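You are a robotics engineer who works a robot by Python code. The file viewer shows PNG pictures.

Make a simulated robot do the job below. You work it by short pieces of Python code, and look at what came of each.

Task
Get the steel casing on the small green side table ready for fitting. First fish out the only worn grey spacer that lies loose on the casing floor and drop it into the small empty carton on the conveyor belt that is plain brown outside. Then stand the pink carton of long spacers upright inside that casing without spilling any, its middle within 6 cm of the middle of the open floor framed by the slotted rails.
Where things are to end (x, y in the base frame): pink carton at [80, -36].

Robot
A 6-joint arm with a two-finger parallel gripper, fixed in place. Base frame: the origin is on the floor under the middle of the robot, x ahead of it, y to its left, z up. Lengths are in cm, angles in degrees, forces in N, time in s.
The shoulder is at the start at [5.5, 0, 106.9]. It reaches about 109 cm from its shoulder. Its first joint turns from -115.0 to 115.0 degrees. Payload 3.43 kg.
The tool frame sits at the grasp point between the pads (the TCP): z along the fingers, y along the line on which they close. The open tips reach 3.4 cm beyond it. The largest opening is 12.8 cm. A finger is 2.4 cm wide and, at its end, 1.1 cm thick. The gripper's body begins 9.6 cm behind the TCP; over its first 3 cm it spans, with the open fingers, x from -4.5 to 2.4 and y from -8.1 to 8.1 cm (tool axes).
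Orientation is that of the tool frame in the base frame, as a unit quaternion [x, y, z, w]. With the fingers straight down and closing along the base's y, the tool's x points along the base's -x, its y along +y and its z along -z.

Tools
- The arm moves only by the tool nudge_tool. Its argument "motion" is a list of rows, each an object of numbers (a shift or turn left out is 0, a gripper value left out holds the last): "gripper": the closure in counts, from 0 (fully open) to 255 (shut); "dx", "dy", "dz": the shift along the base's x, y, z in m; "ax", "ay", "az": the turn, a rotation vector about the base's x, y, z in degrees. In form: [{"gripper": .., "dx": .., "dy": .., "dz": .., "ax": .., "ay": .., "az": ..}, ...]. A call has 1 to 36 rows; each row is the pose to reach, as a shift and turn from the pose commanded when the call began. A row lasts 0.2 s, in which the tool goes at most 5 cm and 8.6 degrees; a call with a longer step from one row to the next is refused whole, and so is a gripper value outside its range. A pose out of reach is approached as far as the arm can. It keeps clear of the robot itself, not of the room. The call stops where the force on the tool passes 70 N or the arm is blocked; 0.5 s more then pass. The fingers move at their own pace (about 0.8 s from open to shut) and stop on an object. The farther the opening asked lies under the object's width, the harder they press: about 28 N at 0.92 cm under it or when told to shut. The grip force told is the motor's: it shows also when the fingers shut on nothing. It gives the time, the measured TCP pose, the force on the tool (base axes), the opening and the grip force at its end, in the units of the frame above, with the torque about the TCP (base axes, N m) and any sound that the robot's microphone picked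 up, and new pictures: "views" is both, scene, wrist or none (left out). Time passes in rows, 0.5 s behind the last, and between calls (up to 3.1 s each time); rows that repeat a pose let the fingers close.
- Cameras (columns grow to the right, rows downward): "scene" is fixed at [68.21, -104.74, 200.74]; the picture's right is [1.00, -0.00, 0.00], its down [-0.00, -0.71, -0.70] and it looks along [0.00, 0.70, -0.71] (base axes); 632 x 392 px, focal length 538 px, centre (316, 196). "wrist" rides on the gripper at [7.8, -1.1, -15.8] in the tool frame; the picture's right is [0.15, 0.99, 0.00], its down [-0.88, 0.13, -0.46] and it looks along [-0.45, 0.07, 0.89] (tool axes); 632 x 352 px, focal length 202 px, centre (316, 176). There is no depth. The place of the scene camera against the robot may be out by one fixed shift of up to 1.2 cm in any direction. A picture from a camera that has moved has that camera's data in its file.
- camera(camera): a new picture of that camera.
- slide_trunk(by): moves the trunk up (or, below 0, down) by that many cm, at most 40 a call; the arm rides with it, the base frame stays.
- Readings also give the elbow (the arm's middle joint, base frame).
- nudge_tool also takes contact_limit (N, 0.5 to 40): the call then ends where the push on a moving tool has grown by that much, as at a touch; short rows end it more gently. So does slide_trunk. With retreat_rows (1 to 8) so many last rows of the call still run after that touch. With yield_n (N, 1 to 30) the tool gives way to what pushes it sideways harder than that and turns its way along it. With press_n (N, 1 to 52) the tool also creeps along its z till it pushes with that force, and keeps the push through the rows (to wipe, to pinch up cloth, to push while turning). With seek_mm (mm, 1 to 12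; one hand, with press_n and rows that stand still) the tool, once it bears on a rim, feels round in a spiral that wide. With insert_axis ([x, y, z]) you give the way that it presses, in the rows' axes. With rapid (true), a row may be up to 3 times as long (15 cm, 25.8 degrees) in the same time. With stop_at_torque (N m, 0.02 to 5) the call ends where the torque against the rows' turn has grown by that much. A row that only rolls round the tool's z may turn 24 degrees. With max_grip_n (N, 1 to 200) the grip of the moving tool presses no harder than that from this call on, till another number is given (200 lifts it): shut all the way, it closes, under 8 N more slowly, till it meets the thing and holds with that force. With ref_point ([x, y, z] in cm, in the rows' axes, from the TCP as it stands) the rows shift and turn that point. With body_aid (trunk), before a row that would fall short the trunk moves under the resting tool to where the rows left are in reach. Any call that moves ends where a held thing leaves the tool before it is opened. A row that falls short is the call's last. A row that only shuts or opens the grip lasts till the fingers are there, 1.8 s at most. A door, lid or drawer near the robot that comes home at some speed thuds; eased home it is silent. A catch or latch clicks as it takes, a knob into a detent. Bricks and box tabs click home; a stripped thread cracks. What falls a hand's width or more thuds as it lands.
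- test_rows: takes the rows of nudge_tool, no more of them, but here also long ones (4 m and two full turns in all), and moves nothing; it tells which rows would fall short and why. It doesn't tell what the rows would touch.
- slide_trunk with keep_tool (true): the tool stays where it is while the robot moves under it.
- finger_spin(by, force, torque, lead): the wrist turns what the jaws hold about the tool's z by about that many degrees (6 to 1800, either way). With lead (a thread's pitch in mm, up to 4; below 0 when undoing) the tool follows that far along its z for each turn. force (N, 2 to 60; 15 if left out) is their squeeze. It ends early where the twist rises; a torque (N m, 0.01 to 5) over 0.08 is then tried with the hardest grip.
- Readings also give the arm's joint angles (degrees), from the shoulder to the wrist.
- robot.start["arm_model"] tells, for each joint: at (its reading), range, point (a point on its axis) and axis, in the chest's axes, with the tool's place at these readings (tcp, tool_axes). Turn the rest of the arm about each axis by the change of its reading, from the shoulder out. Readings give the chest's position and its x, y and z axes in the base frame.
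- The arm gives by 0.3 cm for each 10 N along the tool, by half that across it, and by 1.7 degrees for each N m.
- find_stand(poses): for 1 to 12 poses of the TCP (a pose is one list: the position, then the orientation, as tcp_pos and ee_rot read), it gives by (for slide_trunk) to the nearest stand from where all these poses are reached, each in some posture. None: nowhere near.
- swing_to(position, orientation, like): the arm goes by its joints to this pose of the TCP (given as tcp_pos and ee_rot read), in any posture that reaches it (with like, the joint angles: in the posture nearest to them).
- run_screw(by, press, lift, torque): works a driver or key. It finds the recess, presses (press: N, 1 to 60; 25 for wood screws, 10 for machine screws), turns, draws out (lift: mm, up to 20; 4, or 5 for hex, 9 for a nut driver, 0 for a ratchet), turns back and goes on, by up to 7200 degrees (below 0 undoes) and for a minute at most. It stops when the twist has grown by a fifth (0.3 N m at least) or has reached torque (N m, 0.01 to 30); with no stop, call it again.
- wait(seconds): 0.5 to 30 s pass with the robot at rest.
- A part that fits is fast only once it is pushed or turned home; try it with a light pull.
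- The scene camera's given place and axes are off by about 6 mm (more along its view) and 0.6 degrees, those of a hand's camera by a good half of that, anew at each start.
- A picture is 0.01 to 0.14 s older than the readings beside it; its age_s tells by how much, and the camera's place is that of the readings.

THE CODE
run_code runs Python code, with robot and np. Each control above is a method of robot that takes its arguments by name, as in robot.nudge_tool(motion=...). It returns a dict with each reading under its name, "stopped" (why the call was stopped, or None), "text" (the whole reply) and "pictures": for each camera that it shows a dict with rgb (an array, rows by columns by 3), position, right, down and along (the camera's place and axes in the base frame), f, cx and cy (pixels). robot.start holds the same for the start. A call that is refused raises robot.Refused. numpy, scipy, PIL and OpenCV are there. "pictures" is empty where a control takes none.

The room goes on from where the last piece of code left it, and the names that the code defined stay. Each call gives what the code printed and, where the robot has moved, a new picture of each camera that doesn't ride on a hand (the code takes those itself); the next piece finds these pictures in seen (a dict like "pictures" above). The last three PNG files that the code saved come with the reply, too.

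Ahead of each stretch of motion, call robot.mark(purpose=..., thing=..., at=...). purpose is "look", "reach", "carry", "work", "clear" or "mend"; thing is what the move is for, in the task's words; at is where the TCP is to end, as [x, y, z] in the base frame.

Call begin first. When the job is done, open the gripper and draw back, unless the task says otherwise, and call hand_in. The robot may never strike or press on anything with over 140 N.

Request:
begin()

```text
The code runs in /workdir/runs/start0.
time: 0.0
tcp_pos: [45.52, -7.47, 122.36]
ee_rot: [0.0, 1.0, 0.0, 0.0]
force: [0.1, 0.1, -0.5]
torque: [0.03, 0.0, -0.04]
gripper_width: 12.79
finger_force: 0.1
joint angles: [10.7, -7.7, 0.0, 105.5, 0.0, 82.2, -10.7]
elbow: [3.86, 0.26, 149.21]
trunk travel left (down, up): [-58.4, 20.6]
chest position: [5.54, 0.03, 106.89]
chest axes: [[1.0, 0.0, 0.0], [0.0, 1.0, 0.0], [0.0, 0.0, 1.0]]
at 0 s; pictures: scene
```

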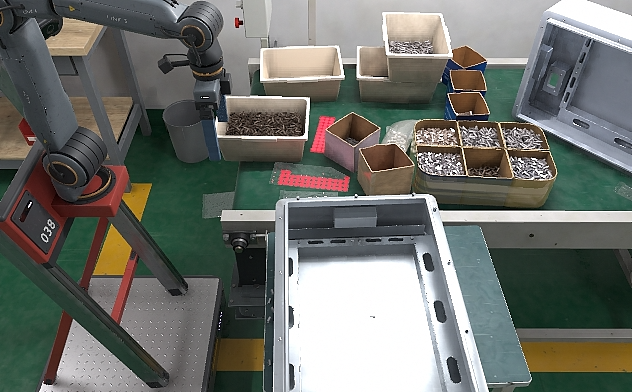

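```python
from PIL import Image
import json
print({k:v for k,v in robot.start.items() if k not in('pictures',)})
s=robot.camera(camera='scene'); w=robot.camera(camera='wrist')
S=s['pictures']['scene']; W=w['pictures']['wrist']
for P in (S,W): print({k:v for k,v in P.items() if k!='rgb'})
def save(P,name,box=None,k=2):
    im=Image.fromarray(P['rgb'] if isinstance(P,dict) else P)
    if box: im=im.crop(box)
    im.resize((int(im.width*k),int(im.height*k)),Image.LANCZOS).save(name)
save(S,'s.png',k=2.5); save(W,'w.png',k=2.5)
save(S,'s2.png',(250,90,480,392),4)
```

```text
{'stopped': None, 'text': 'time: 0.0\ntcp_pos: [45.52, -7.47, 122.36]\nee_rot: [0.0, 1.0, 0.0, 0.0]\nforce: [0.1, 0.1, -0.5]\ntorque: [0.03, 0.0, -0.04]\ngripper_width: 12.79\nfinger_force: 0.1\njoint angles: [10.7, -7.7, 0.0, 105.5, 0.0, 82.2, -10.7]\nelbow: [3.86, 0.26, 149.21]\ntrunk travel left (down, up): [-58.4, 20.6]\nchest position: [5.54, 0.03, 106.89]\nchest axes: [[1.0, 0.0, 0.0], [0.0, 1.0, 0.0], [0.0, 0.0, 1.0]]', 'time': 0.0, 'tcp_pos': [45.52, -7.47, 122.36], 'ee_rot': [0.0, 1.0, 0.0, 0.0], 'force': [0.1, 0.1, -0.5], 'torque': [0.03, 0.0, -0.04], 'gripper_width': 12.79, 'finger_force': 0.1, 'joint angles': [10.7, -7.7, 0.0, 105.5, 0.0, 82.2, -10.7], 'elbow': [3.86, 0.26, 149.21], 'trunk travel left (down, up)': [-58.4, 20.6], 'chest position': [5.54, 0.03, 106.89], 'chest axes': [[1.0, 0.0, 0.0], [0.0, 1.0, 0.0], [0.0, 0.0, 1.0]], 'arm_model': {'at': [10.68, -7.68, 0.0, 105.46, 0.0, 82.22, -10.68], 'range': [[-112.0, 112.0], [-18.0, 155.0], [0.0, 0.0], [2.0, 147.0], [-164.0, 164.0], [-115.0, 115.0], [-172.0, 172.0]], 'point': [[0.0, 0.0, -9.99], [0.0, 0.0, 0.01], [-1.66, 0.31, 12.5], [-1.52, 0.29, 42.18], [12.11, -2.29, 44.43], [39.92, -7.53, 40.57], [39.92, -7.53, 33.57]], 'axis': [[0.0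, 0.0, -1.0], [0.1853, 0.9827, 0.0], [0.0, 0.0, 0.0], [0.1853, 0.9827, 0.0], [0.9737, -0.1836, -0.1353], [0.1853, 0.9827, 0.0], [0.0, 0.0, -1.0]], 'slides': [False, False, False, False, False, False, False], 'tcp': [39.92, -7.53, 15.47], 'tool_axes': [[-1.0, 0.0, 0.0], [0.0, 1.0, 0.0], [0.0, 0.0, -1.0]]}}
{'position': array([  68.21, -104.74,  200.74]), 'right': array([ 1.e+00, -8.e-04,  0.e+00]), 'down': array([-6.000e-04, -7.138e-01, -7.003e-01]), 'along': array([ 5.000e-04,  7.003e-01, -7.138e-01]), 'f': 538.5, 'cx': 316.0, 'cy': 196.0, 'age_s': 0.063}
{'position': array([ 37.62,  -8.54, 137.98]), 'right': array([-1.458e-01,  9.893e-01, -1.000e-04]), 'down': array([0.8804, 0.1297, 0.456 ]), 'along': array([ 0.4512,  0.0665, -0.8899]), 'f': 202.5, 'cx': 316.0, 'cy': 176.0, 'age_s': 0.042}
at 0 s; pictures: s.png, w.png, s2.png
```

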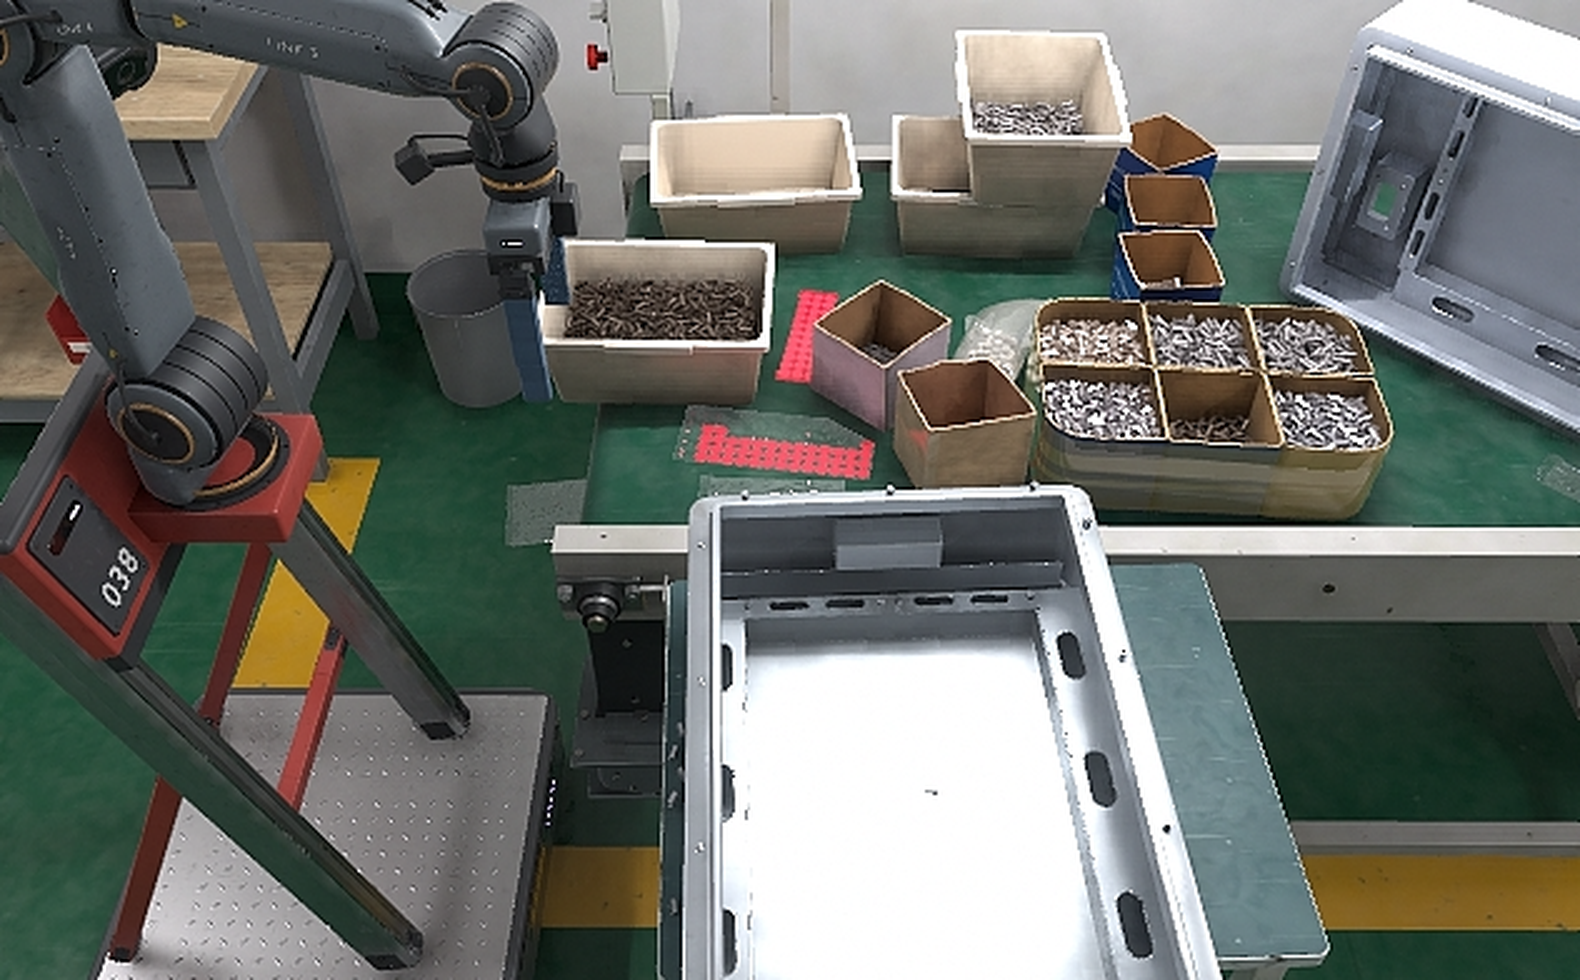

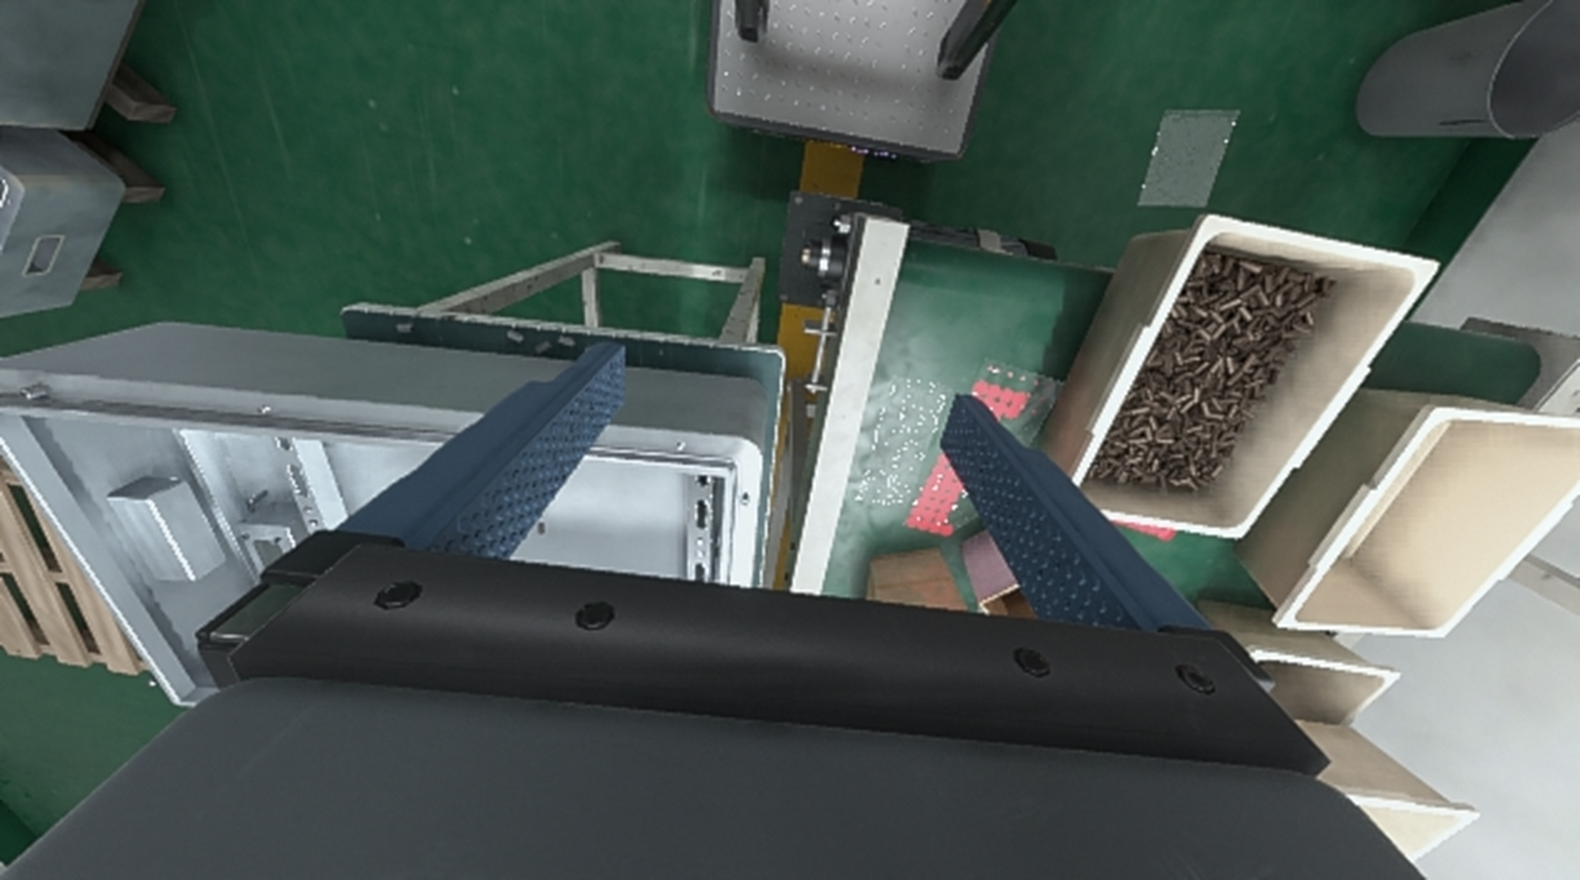

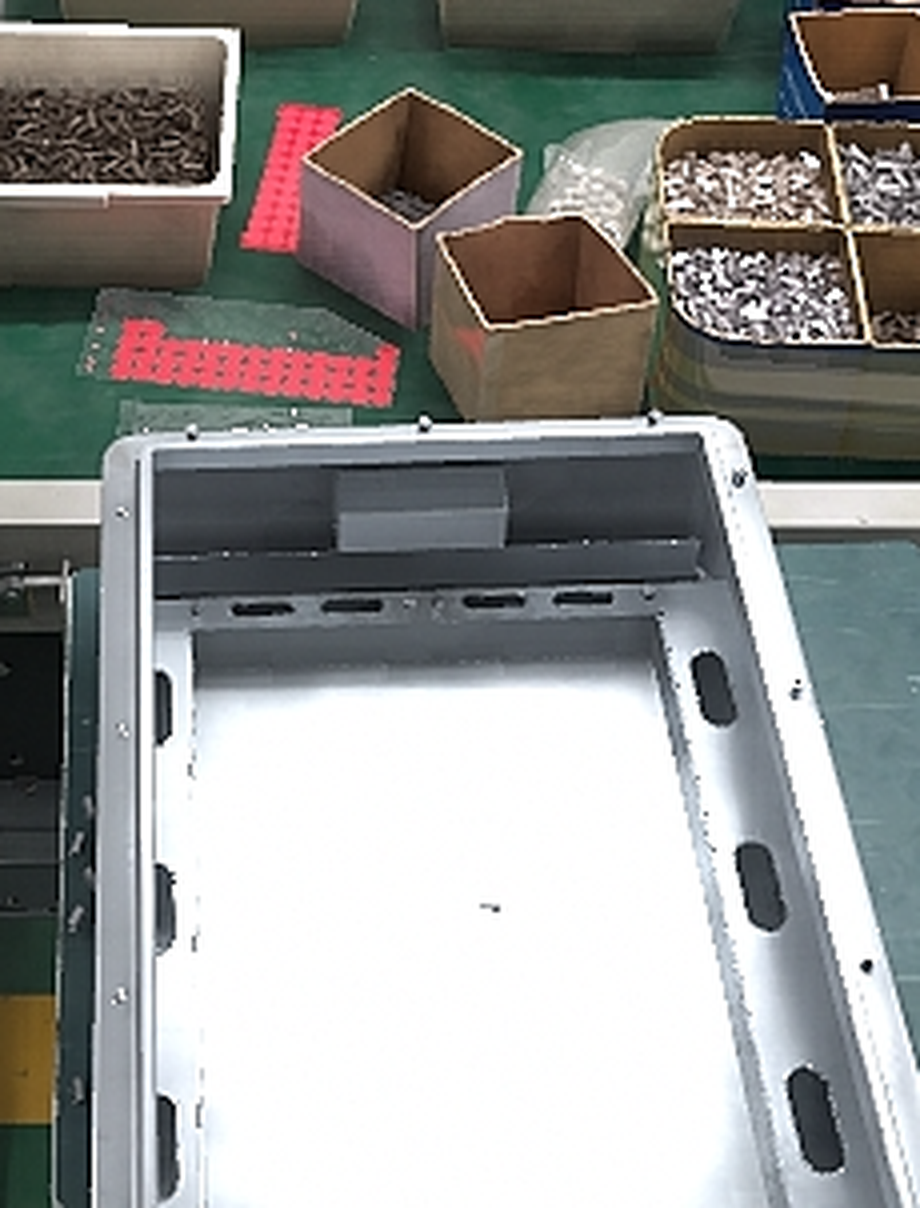

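```python
def ray(P,u,v):
    d=P['along']+P['right']*(u-P['cx'])/P['f']+P['down']*(v-P['cy'])/P['f']
    return np.array(P['position'],float),d/np.linalg.norm(d)
def tri(*obs):
    A=np.zeros((3,3));b=np.zeros(3);R=[]
    for P,u,v in obs:
        o,d=ray(P,u,v);M=np.eye(3)-np.outer(d,d);A+=M;b+=M@o;R.append((o,M))
    x=np.linalg.solve(A,b)
    return x.round(2),[round(float(np.linalg.norm(M@(x-o))),2) for o,M in R]
def onz(P,u,v,z):
    o,d=ray(P,u,v);return (o+d*(z-o[2])/d[2]).round(2)
def proj(P,x):
    d=np.array(x,float)-P['position'];z=d@P['along']
    return np.array([P['cx']+P['f']*(d@P['right'])/z,P['cy']+P['f']*(d@P['down'])/z]).round(1)
from PIL import ImageDraw
def zoom(P,name,box,k,step=10,gam=1.0):
    a=P['rgb'] if isinstance(P,dict) else P
    a=(255*(a/255.)**gam).astype(np.uint8)
    im=Image.fromarray(a).crop(box); im=im.resize((im.width*k,im.height*k),Image.BICUBIC)
    d=ImageDraw.Draw(im)
    for u in range(-(-box[0]//step)*step,box[2],step):
        d.line([( (u-box[0])*k,0),((u-box[0])*k,8)],fill=(255,255,0)); d.text(((u-box[0])*k+2,8),str(u),fill=(255,0,0))
    for v in range(-(-box[1]//step)*step,box[3],step):
        d.line([(0,(v-box[1])*k),(8,(v-box[1])*k)],fill=(255,255,0)); d.text((10,(v-box[1])*k-4),str(v),fill=(255,0,0))
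    im.save(name)
print('spacer',tri((S,372.5,317),(W,216.4,210.8)))
zoom(S,'a.png',(315,105,425,205),11)
zoom(W,'b.png',(190,130,440,260),6)
zoom(S,'c.png',(355,302,390,332),24,5)
```

```text
spacer (array([ 81.62, -33.95,  85.8 ]), [0.58, 0.58])
at 0 s; pictures: a.png, b.png, c.png
```

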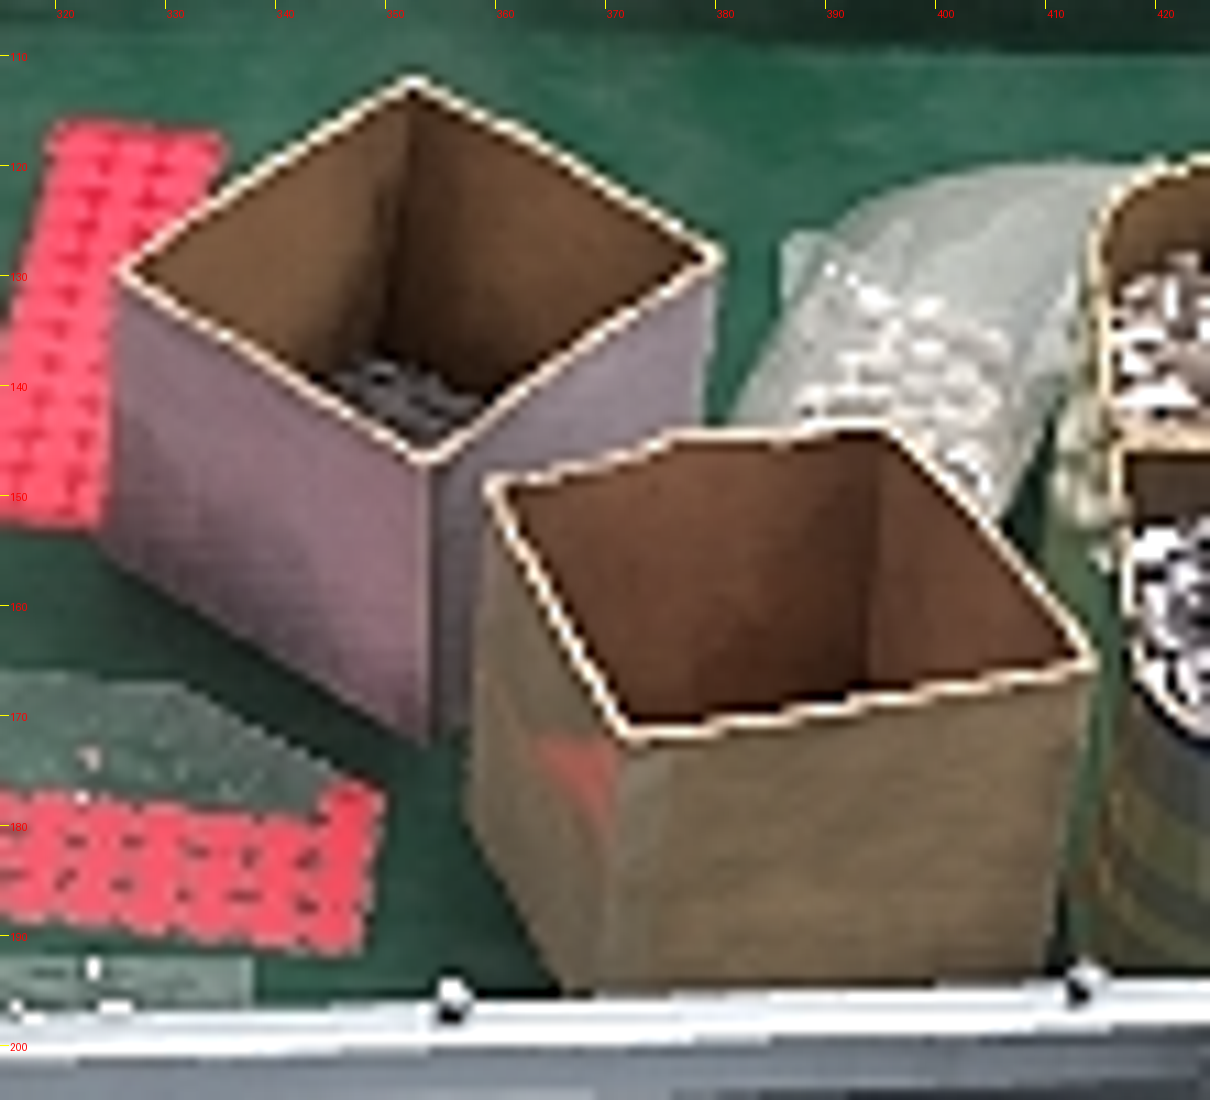

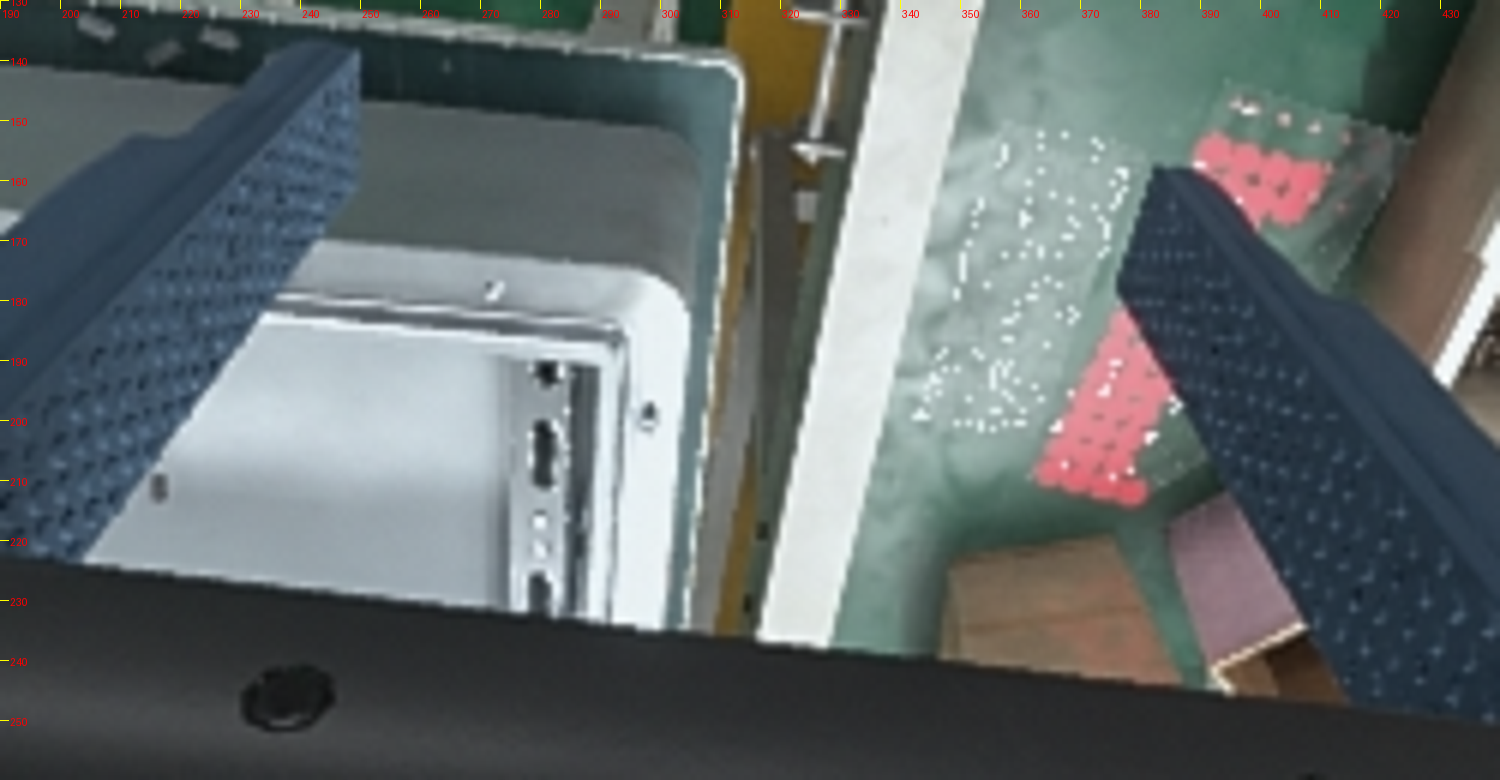

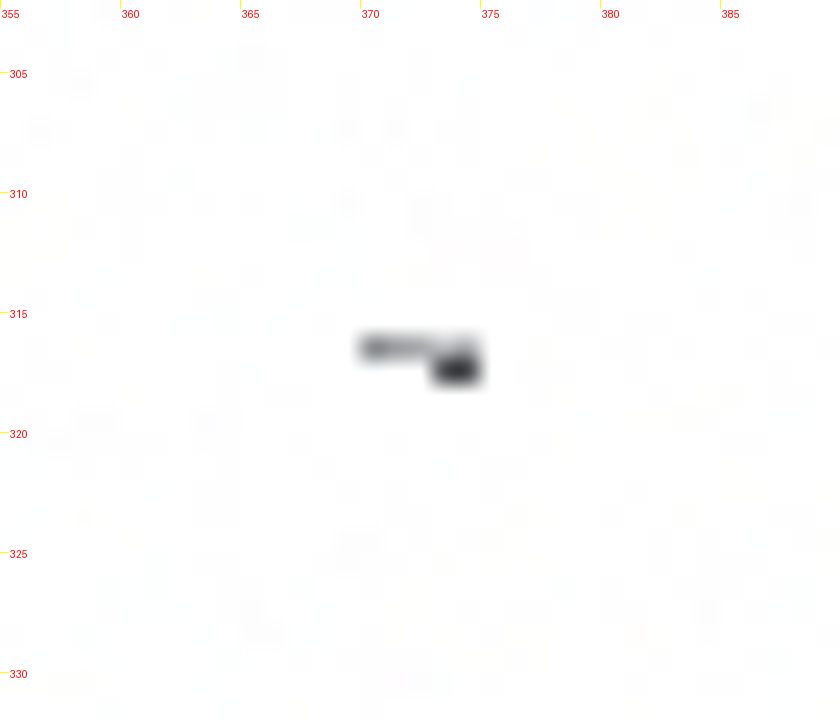

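```python
print('pink top near',tri((S,353.7,146.7),(W,391.8,242)))
print('pink bot near',tri((S,353.6,172.7),(W,384.7,217)))
print('brown bot left-far',tri((S,357.5,179.5),(W,375.3,219.3)))
print('red sheet',tri((S,347.5,191.5),(W,362.3,209.5)),tri((S,349.5,176.5),(W,380.5,214)))
print('stud far-left',tri((S,298,198.3),(W,298,199)))
print('stud left',tri((S,280.4,218),(W,272.3,178)))
print('stud left3',tri((S,280,339.2),(W,106,164)))
print('table corner',tri((S,268,232),(W,313,140)))
print('belt rail corner',tri((S,221.5,210.5),(W,363.5,89.5)))
for z in (94,96,98,100):
    print(z,'pink',[onz(S,*p,z) for p in [(326,129.5),(352.5,112),(380.3,128.3),(353.7,146.7)]])
    print(z,'brown',[onz(S,*p,z) for p in [(359.5,149),(395,143.6),(414.3,165),(371.8,172)]])
```

```text
pink top near (array([79.6 , 21.08, 93.19]), [0.64, 0.64])
pink bot near (array([80.19, 23.06, 80.4 ]), [0.73, 0.73])
brown bot left-far (array([81.33, 19.73, 80.7 ]), [0.58, 0.58])
red sheet (array([77.78, 14.02, 80.9 ]), [0.68, 0.68]) (array([78.76, 20.9 , 80.83]), [0.66, 0.66])
stud far-left (array([ 63.16,  -8.48, 101.09]), [0.69, 0.69])
stud left (array([ 58.95, -14.5 , 100.46]), [0.51, 0.51])
stud left3 (array([ 60.48, -48.03, 100.47]), [0.35, 0.35])
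table corner (array([54.22, -6.67, 85.89]), [0.72, 0.72])
belt rail corner (array([39.99,  3.72, 83.92]), [0.35, 0.35])
94 pink [array([71.47, 29.41, 94.  ]), array([80.28, 38.55, 94.  ]), array([88.68, 30.01, 94.  ]), array([79.8 , 21.04, 94.  ])]
94 brown [array([81.51, 19.97, 94.  ]), array([92.56, 22.5 , 94.  ]), array([97.23, 12.74, 94.  ]), array([84.5 ,  9.73, 94.  ])]
96 pink [array([71.41, 26.9 , 96.  ]), array([80.06, 35.87, 96.  ]), array([88.29, 27.48, 96.  ]), array([79.59, 18.69, 96.  ])]
96 brown [array([81.26, 17.63, 96.  ]), array([92.1 , 20.11, 96.  ]), array([96.68, 10.54, 96.  ]), array([84.19,  7.59, 96.  ])]
98 pink [array([71.35, 24.39, 98.  ]), array([79.83, 33.18, 98.  ]), array([87.91, 24.96, 98.  ]), array([79.37, 16.33, 98.  ])]
98 brown [array([81.01, 15.29, 98.  ]), array([91.64, 17.73, 98.  ]), array([96.14,  8.34, 98.  ]), array([83.89,  5.44, 98.  ])]
100 pink [array([ 71.28,  21.87, 100.  ]), array([ 79.6,  30.5, 100. ]), array([ 87.53,  22.43, 100.  ]), array([ 79.15,  13.97, 100.  ])]
100 brown [array([ 80.76,  12.96, 100.  ]), array([ 91.19,  15.35, 100.  ]), array([ 95.59,   6.14, 100.  ]), array([ 83.58,   3.3 , 100.  ])]
at 0 s; pictures: none, as the robot has not moved
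```

```python
from scipy.spatial.transform import Rotation as Rot
R0=Rot.from_quat([0,1,0,0])
def ori(yaw=0,tilt=0):
    # tilt>0: fingers lean outwards (along yawed +x)
    return Rot.from_euler('z',yaw,degrees=True)*Rot.from_euler('y',-tilt,degrees=True)*R0
p0=np.array(robot.start['tcp_pos'])
def row(p,R,pc,Rc,g=None):
    d=(np.array(p)-pc)/100; a=(R*Rc.inv()).as_rotvec(degrees=True)
    r=dict(dx=float(d[0]),dy=float(d[1]),dz=float(d[2]),ax=float(a[0]),ay=float(a[1]),az=float(a[2]))
    if g is not None: r['gripper']=float(g)
    return r
print(ori(0,10).apply([0,0,1]))
for p,y,t in [([81.6,-34,103],-10,0),([81.6,-34,96],-10,0),([81.6,-34,89],-10,0),([81.6,-34,103],-10,10),([81.6,-34,89],-10,10),([81.6,-34,110],-10,15),([89,16.5,100],0,10),([89,16.5,108],0,15),([75.5,25.5,92],45,0),([75.5,25.5,115],45,0),([75.5,-40,115],45,0),([74,-34,115],-10,0)]:
    print(p,y,t,robot.test_rows(motion=[row(p,ori(y,t),p0,R0)])['text'])
    print('   ',robot.find_stand(poses=[list(p)+list(ori(y,t).as_quat())])['text'])
```

```text
[ 0.17364818  0.         -0.98480775]
[81.6, -34, 103] -10 0 would fall short: row 1 (row 1: the arm is stretched; short by 1.9 cm and 0.0 degrees; no clear posture reaches the last pose from here; it does with the tool turned by [-5.0, -30.0, 0.0] degrees about the base axes; with body_aid the robot looks for a place from which the rows are in reach)
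    by: None
[81.6, -34, 96] -10 0 every row is in reach
    by: None
[81.6, -34, 89] -10 0 every row is in reach
    by: None
[81.6, -34, 103] -10 10 every row is in reach
    by: None
[81.6, -34, 89] -10 10 every row is in reach
    by: -10.0
[81.6, -34, 110] -10 15 every row is in reach
    by: None
[89, 16.5, 100] 0 10 every row is in reach
    by: None
[89, 16.5, 108] 0 15 every row is in reach
    by: None
[75.5, 25.5, 92] 45 0 every row is in reach
    by: 0.0
[75.5, 25.5, 115] 45 0 every row is in reach
    by: None
[75.5, -40, 115] 45 0 would fall short: row 1 (row 1: the arm is stretched; short by 3.4 cm and 3.0 degrees; no clear posture reaches the last pose from here; it does with the tool turned by [-21.0, -21.0, 0.0] degrees about the base axes; with body_aid the robot looks for a place from which the rows are in reach)
    by: None
[74, -34, 115] -10 0 every row is in reach
    by: None
at 0 s; pictures: scene
```

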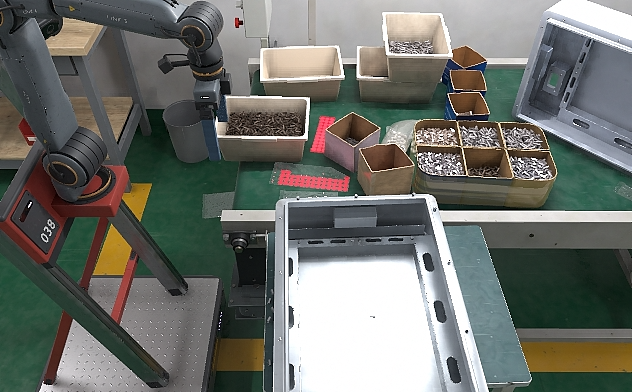

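```python
from scipy.spatial.transform import Slerp
from scipy.interpolate import PchipInterpolator
cur={'p':p0.copy(),'R':R0,'g':0}
def cnt(w): return 255*(1-w/12.8)
def plan(wps,n,g=None):
    # wps: list of (pos,R); smooth path with eased timing
    P=np.array([cur['p']]+[np.array(w[0],float) for w in wps]); Rs=[cur['R']]+[w[1] for w in wps]
    L=np.r_[0,np.cumsum(np.linalg.norm(np.diff(P,axis=0),axis=1)+1e-3)]; L/=L[-1]
    f=PchipInterpolator(L,P); rv=PchipInterpolator(L,np.array([(r*cur['R'].inv()).as_rotvec() for r in Rs]))
    rows=[];pts=[]
    for i in range(1,n+1):
        t=i/n; s=0.5-0.5*np.cos(np.pi*t)
        gg=None if g is None else cur['g']+(g-cur['g'])*min(1,t*1.5)
        rows.append(row(f(s),Rot.from_rotvec(rv(s))*cur['R'],cur['p'],cur['R'],gg)); pts.append(f(s))
    return rows,np.array(pts)
def go(wps,n,g=None,**kw):
    rows,_=plan(wps,n,g)
    t=robot.test_rows(motion=rows)['text']
    if 'every row is in reach' not in t: print(t); return None
    r=robot.nudge_tool(motion=rows,**kw)
    if r['stopped']: cur['p']=np.array(r['tcp_pos']);cur['R']=Rot.from_quat(r['ee_rot'])
    else: cur['p']=np.array(wps[-1][0],float);cur['R']=wps[-1][1]
    if g is not None: cur['g']=g
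    print(r['text']); return r
def cam(c): return robot.camera(camera=c)['pictures'][c]
print(onz(W,216.2,209,86),onz(W,216.8,213.5,86))
robot.mark(purpose='reach',thing='worn grey spacer',at=[81.6,-34,89.3])
r=go([([80.6,-33.7,96],ori(-15,2))],18,g=cnt(3.5))
W1=cam('wrist');S1=cam('scene');save(W1,'w.png',k=2.5)
```

```text
[ 80.1  -34.03  86.  ] [ 81.87 -33.98  86.  ]
time: 4.1
tcp_pos: [80.5, -33.81, 96.15]
ee_rot: [0.13, 0.991, -0.003, 0.015]
force: [-0.3, 0.0, -0.3]
torque: [0.01, -0.02, 0.0]
gripper_width: 3.54
finger_force: 0.1
joint angles: [24.4, 63.2, 0.0, 33.7, 0.3, 81.4, -9.4]
elbow: [41.17, -16.26, 122.14]
joints allow a turn about the tool's z of: [180.0, -160.0]
trunk travel left (down, up): [-58.4, 20.6]
chest position: [5.55, 0.02, 106.89]
chest axes: [[1.0, 0.0, -0.0002], [0.0, 1.0, 0.0001], [0.0002, -0.0001, 1.0]]
at 4 s; pictures: scene, w.png
```

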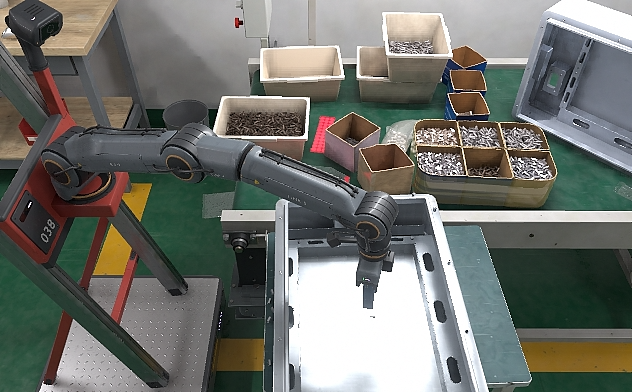

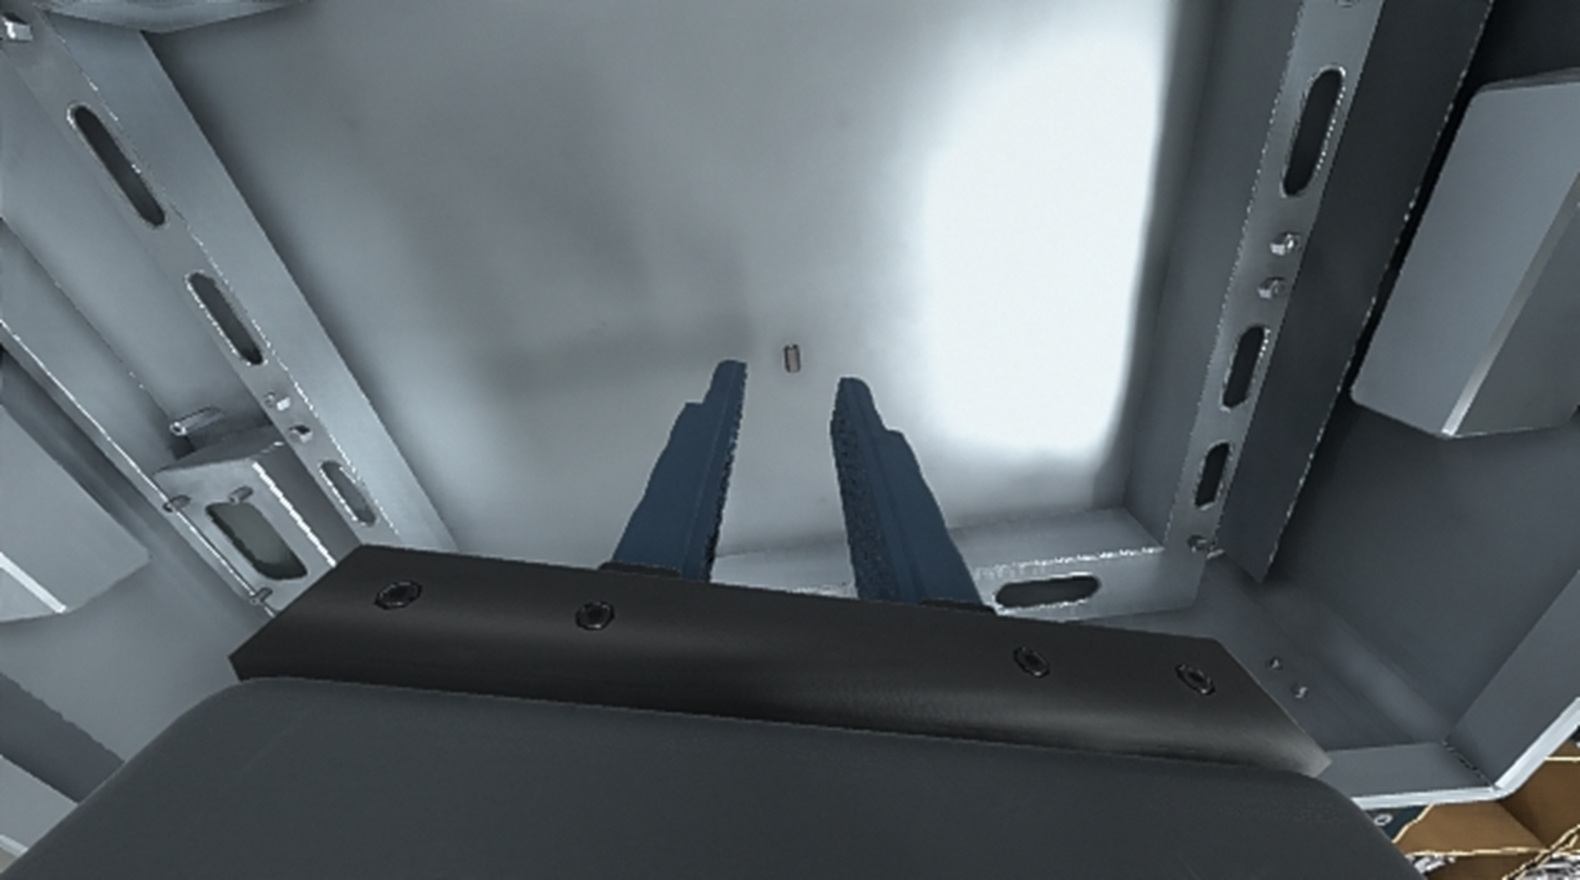

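```python
def avg(c,n=4):
    Ps=[cam(c) for _ in range(n)];P=dict(Ps[-1]);P['rgb']=np.mean([p['rgb'] for p in Ps],axis=0).astype(np.uint8);return P
W1=avg('wrist')
zoom(W1,'a.png',(280,120,355,185),16,5)
print(tri((W,216.4,211.2),(W1,317,143.4)),tri((S,372.5,317),(W1,317,143.4)),tri((S,372.5,317),(W1,317,143.4),(W,216.4,211.2)))
Rm=Rot.from_quat(r['ee_rot']);pm=np.array(r['tcp_pos'])
for sx in (1.2,-1.2):
  for sy in (-1.77,1.77): print(sx,sy,proj(W1,pm+Rm.apply([sx,sy,3.4])),proj(S1,pm+Rm.apply([sx,sy,3.4])))
for sx in (1.2,-1.2):
  for sy in (-6.4,6.4): print(sx,sy,proj(W,p0+R0.apply([sx,sy,3.4])))
zoom(S1,'b.png',(345,270,400,330),16,5)
```

```text
(array([ 81.23, -33.96,  85.89]), [0.21, 0.21]) (array([ 81.77, -33.7 ,  85.81]), [0.35, 0.35]) (array([ 81.58, -33.89,  85.83]), [0.58, 0.17, 0.48])
1.2 -1.77 [299.8 145.4] [361.9 307.5]
1.2 1.77 [335.1 150.3] [364.9 295.1]
-1.2 -1.77 [297.3 167.3] [372.  309.6]
-1.2 1.77 [330.9 171.7] [374.8 297.2]
1.2 -6.4 [251.4 140.2]
1.2 6.4 [379.5 158.1]
-1.2 -6.4 [251.4 162.8]
-1.2 6.4 [373.  178.9]
at 4 s; pictures: a.png, b.png
```

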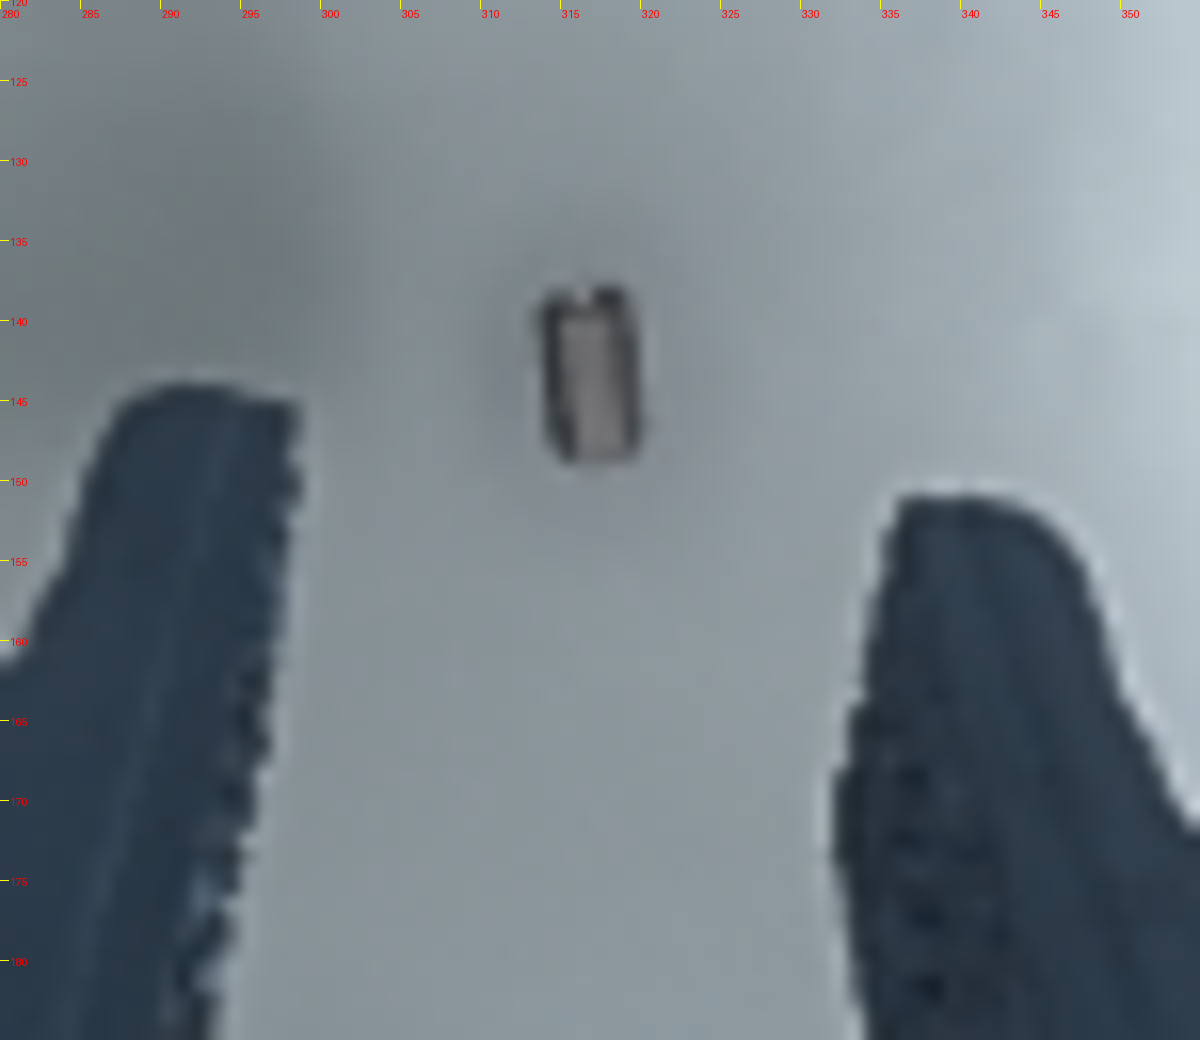

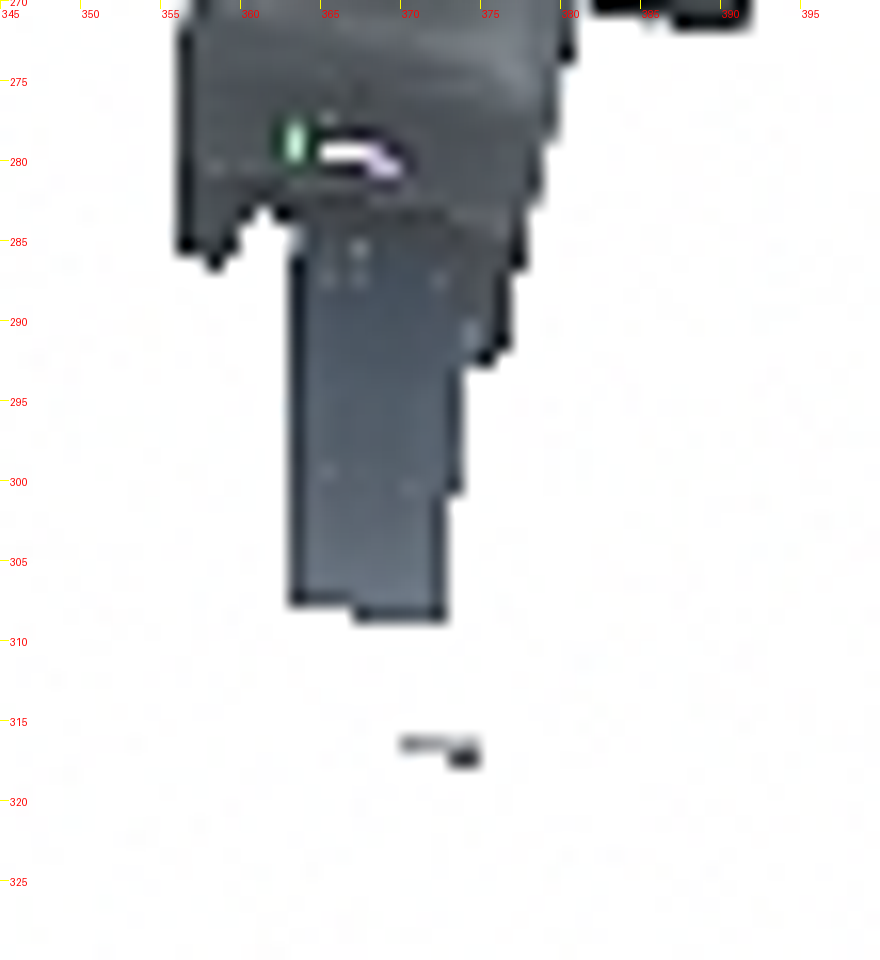

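```python
a=onz(W1,316.5,140,86.2);b=onz(W1,317.3,148.7,86.2);yaw=np.degrees(np.arctan2(b[1]-a[1],b[0]-a[0]))
c=onz(W1,316.9,143.5,85.9);print(a,b,yaw,c)
r=go([([c[0],c[1],91.3],ori(yaw,0))],6,g=cnt(2.8))
W2=avg('wrist');zoom(W2,'a.png',(280,120,355,185),16,5);save(W2,'w.png',k=2.5)
```

```text
[ 80.81 -33.81  86.2 ] [ 82.03 -33.84  86.2 ] -1.408628735338522 [ 81.4  -33.82  85.9 ]
time: 5.8
tcp_pos: [81.24, -33.92, 91.28]
ee_rot: [0.011, 1.0, -0.001, 0.0]
force: [0.5, 0.0, 0.1]
torque: [0.04, 0.01, 0.03]
gripper_width: 2.82
finger_force: 0.1
joint angles: [24.1, 69.6, 0.0, 27.8, -0.1, 82.5, -22.9]
elbow: [42.59, -16.87, 117.87]
joints allow a turn about the tool's z of: [190.0, -150.0]
trunk travel left (down, up): [-58.4, 20.6]
chest position: [5.55, 0.02, 106.89]
chest axes: [[1.0, 0.0, -0.0002], [0.0, 1.0, 0.0001], [0.0002, -0.0001, 1.0]]
at 6 s; pictures: scene, a.png, w.png
```

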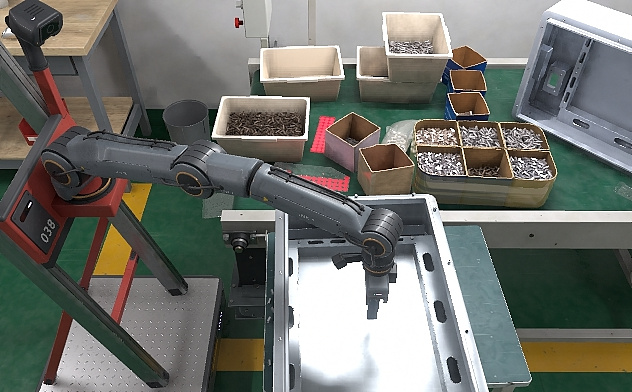

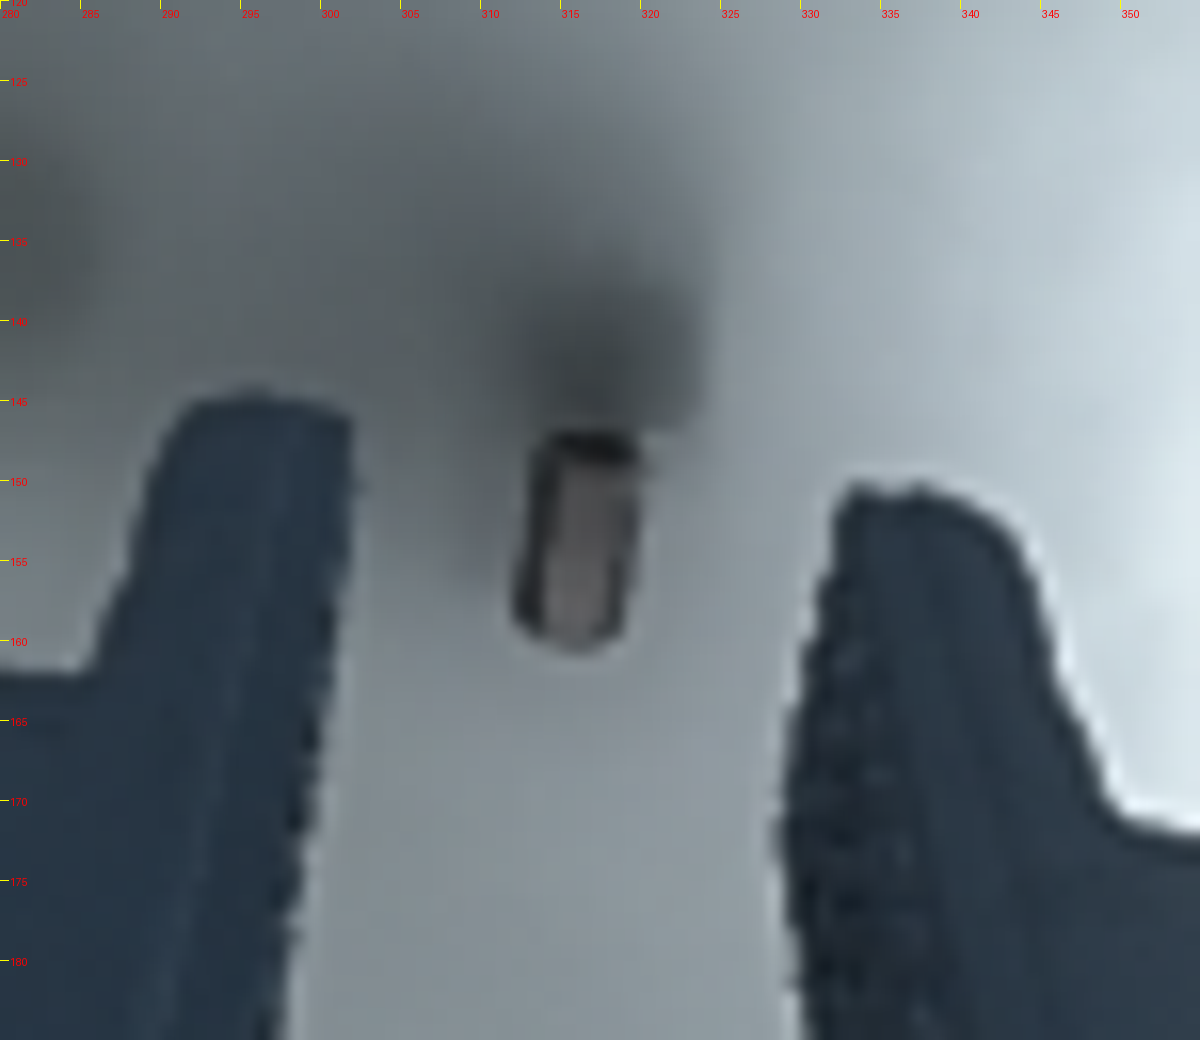

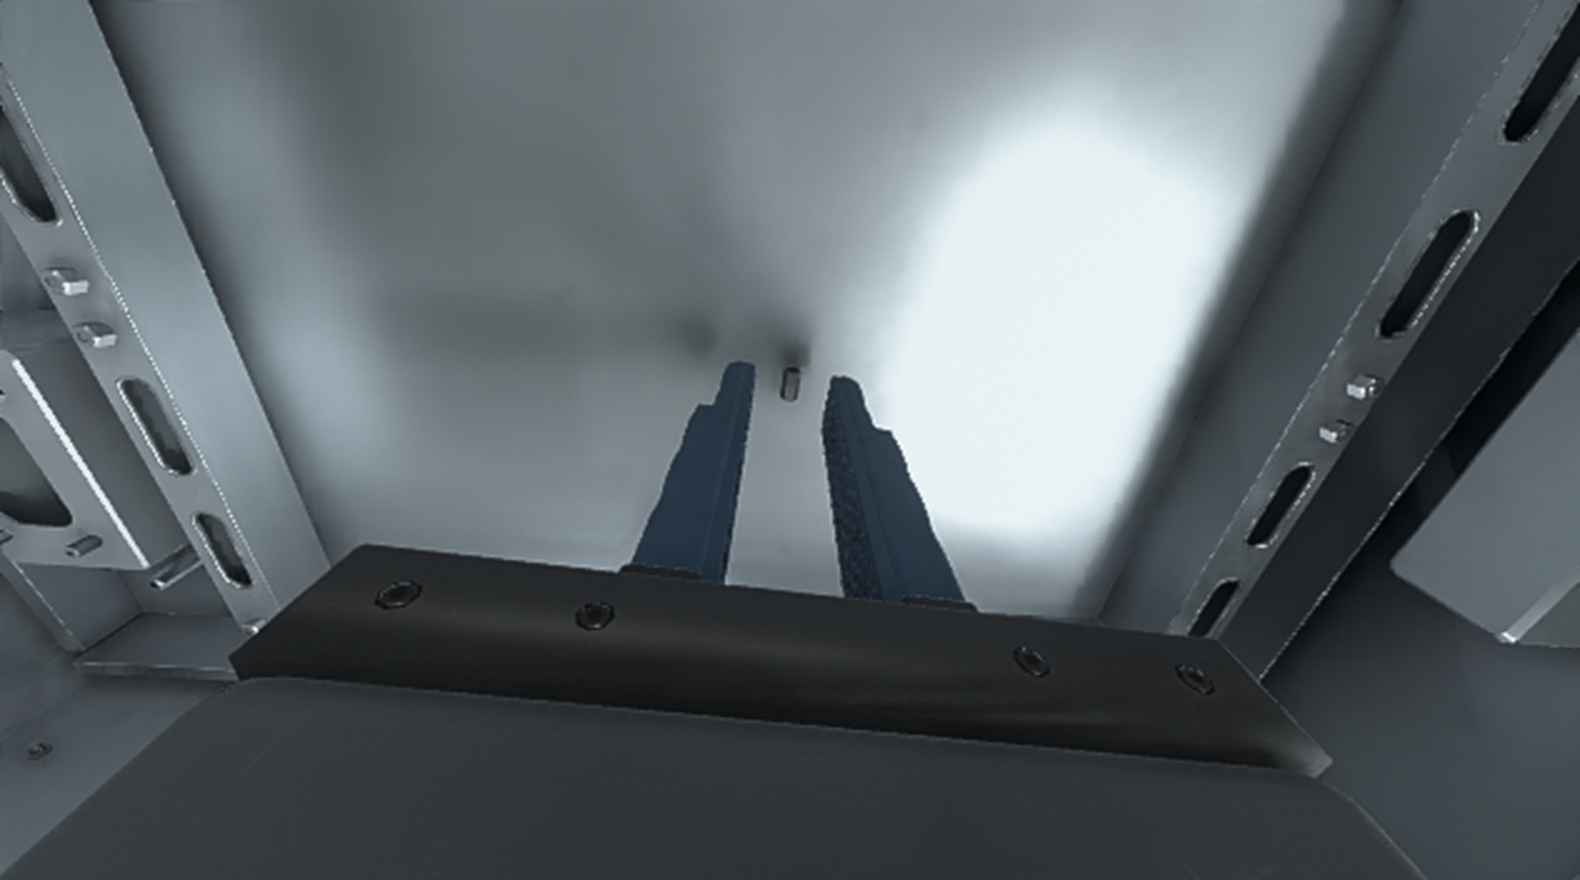

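```python
print(tri((W1,316.9,143.5),(W2,316.1,153.7)),tri((W,216.4,211.2),(W2,316.1,153.7)),onz(W2,316.1,153.7,85.9))
zs=[-0.4,-0.8,-1.1,-1.35]+list(np.arange(-1.5,-3.3,-0.12))
rows=[dict(dx=0.001,dz=z/100) for z in zs]
r=robot.nudge_tool(motion=rows,contact_limit=3);print(r['text'])
W3=avg('wrist');zoom(W3,'a.png',(280,120,355,185),16,5)
```

```text
(array([ 81.4 , -33.82,  85.98]), [0.02, 0.02]) (array([ 81.25, -33.97,  85.92]), [0.23, 0.23]) [ 81.45 -33.82  85.9 ]
time: 10.3
tcp_pos: [81.35, -34.0, 88.43]
ee_rot: [0.012, 1.0, -0.001, -0.001]
force: [0.2, -0.3, 1.5]
torque: [0.06, 0.01, 0.01]
gripper_width: 2.82
finger_force: 0.1
joint angles: [24.1, 70.9, 0.0, 29.3, -0.1, 79.8, -22.8]
elbow: [42.95, -16.82, 116.82]
joints allow a turn about the tool's z of: [190.0, -150.0]
trunk travel left (down, up): [-58.4, 20.6]
chest position: [5.54, 0.02, 106.89]
chest axes: [[1.0, 0.0, 0.0], [0.0, 1.0, 0.0001], [0.0, -0.0001, 1.0]]
stopped in row 19: the force on the tool changed by as much as was asked; the commanded pose now lies on the row's line, as far along as the tool got
at 10 s; pictures: scene, a.png
```

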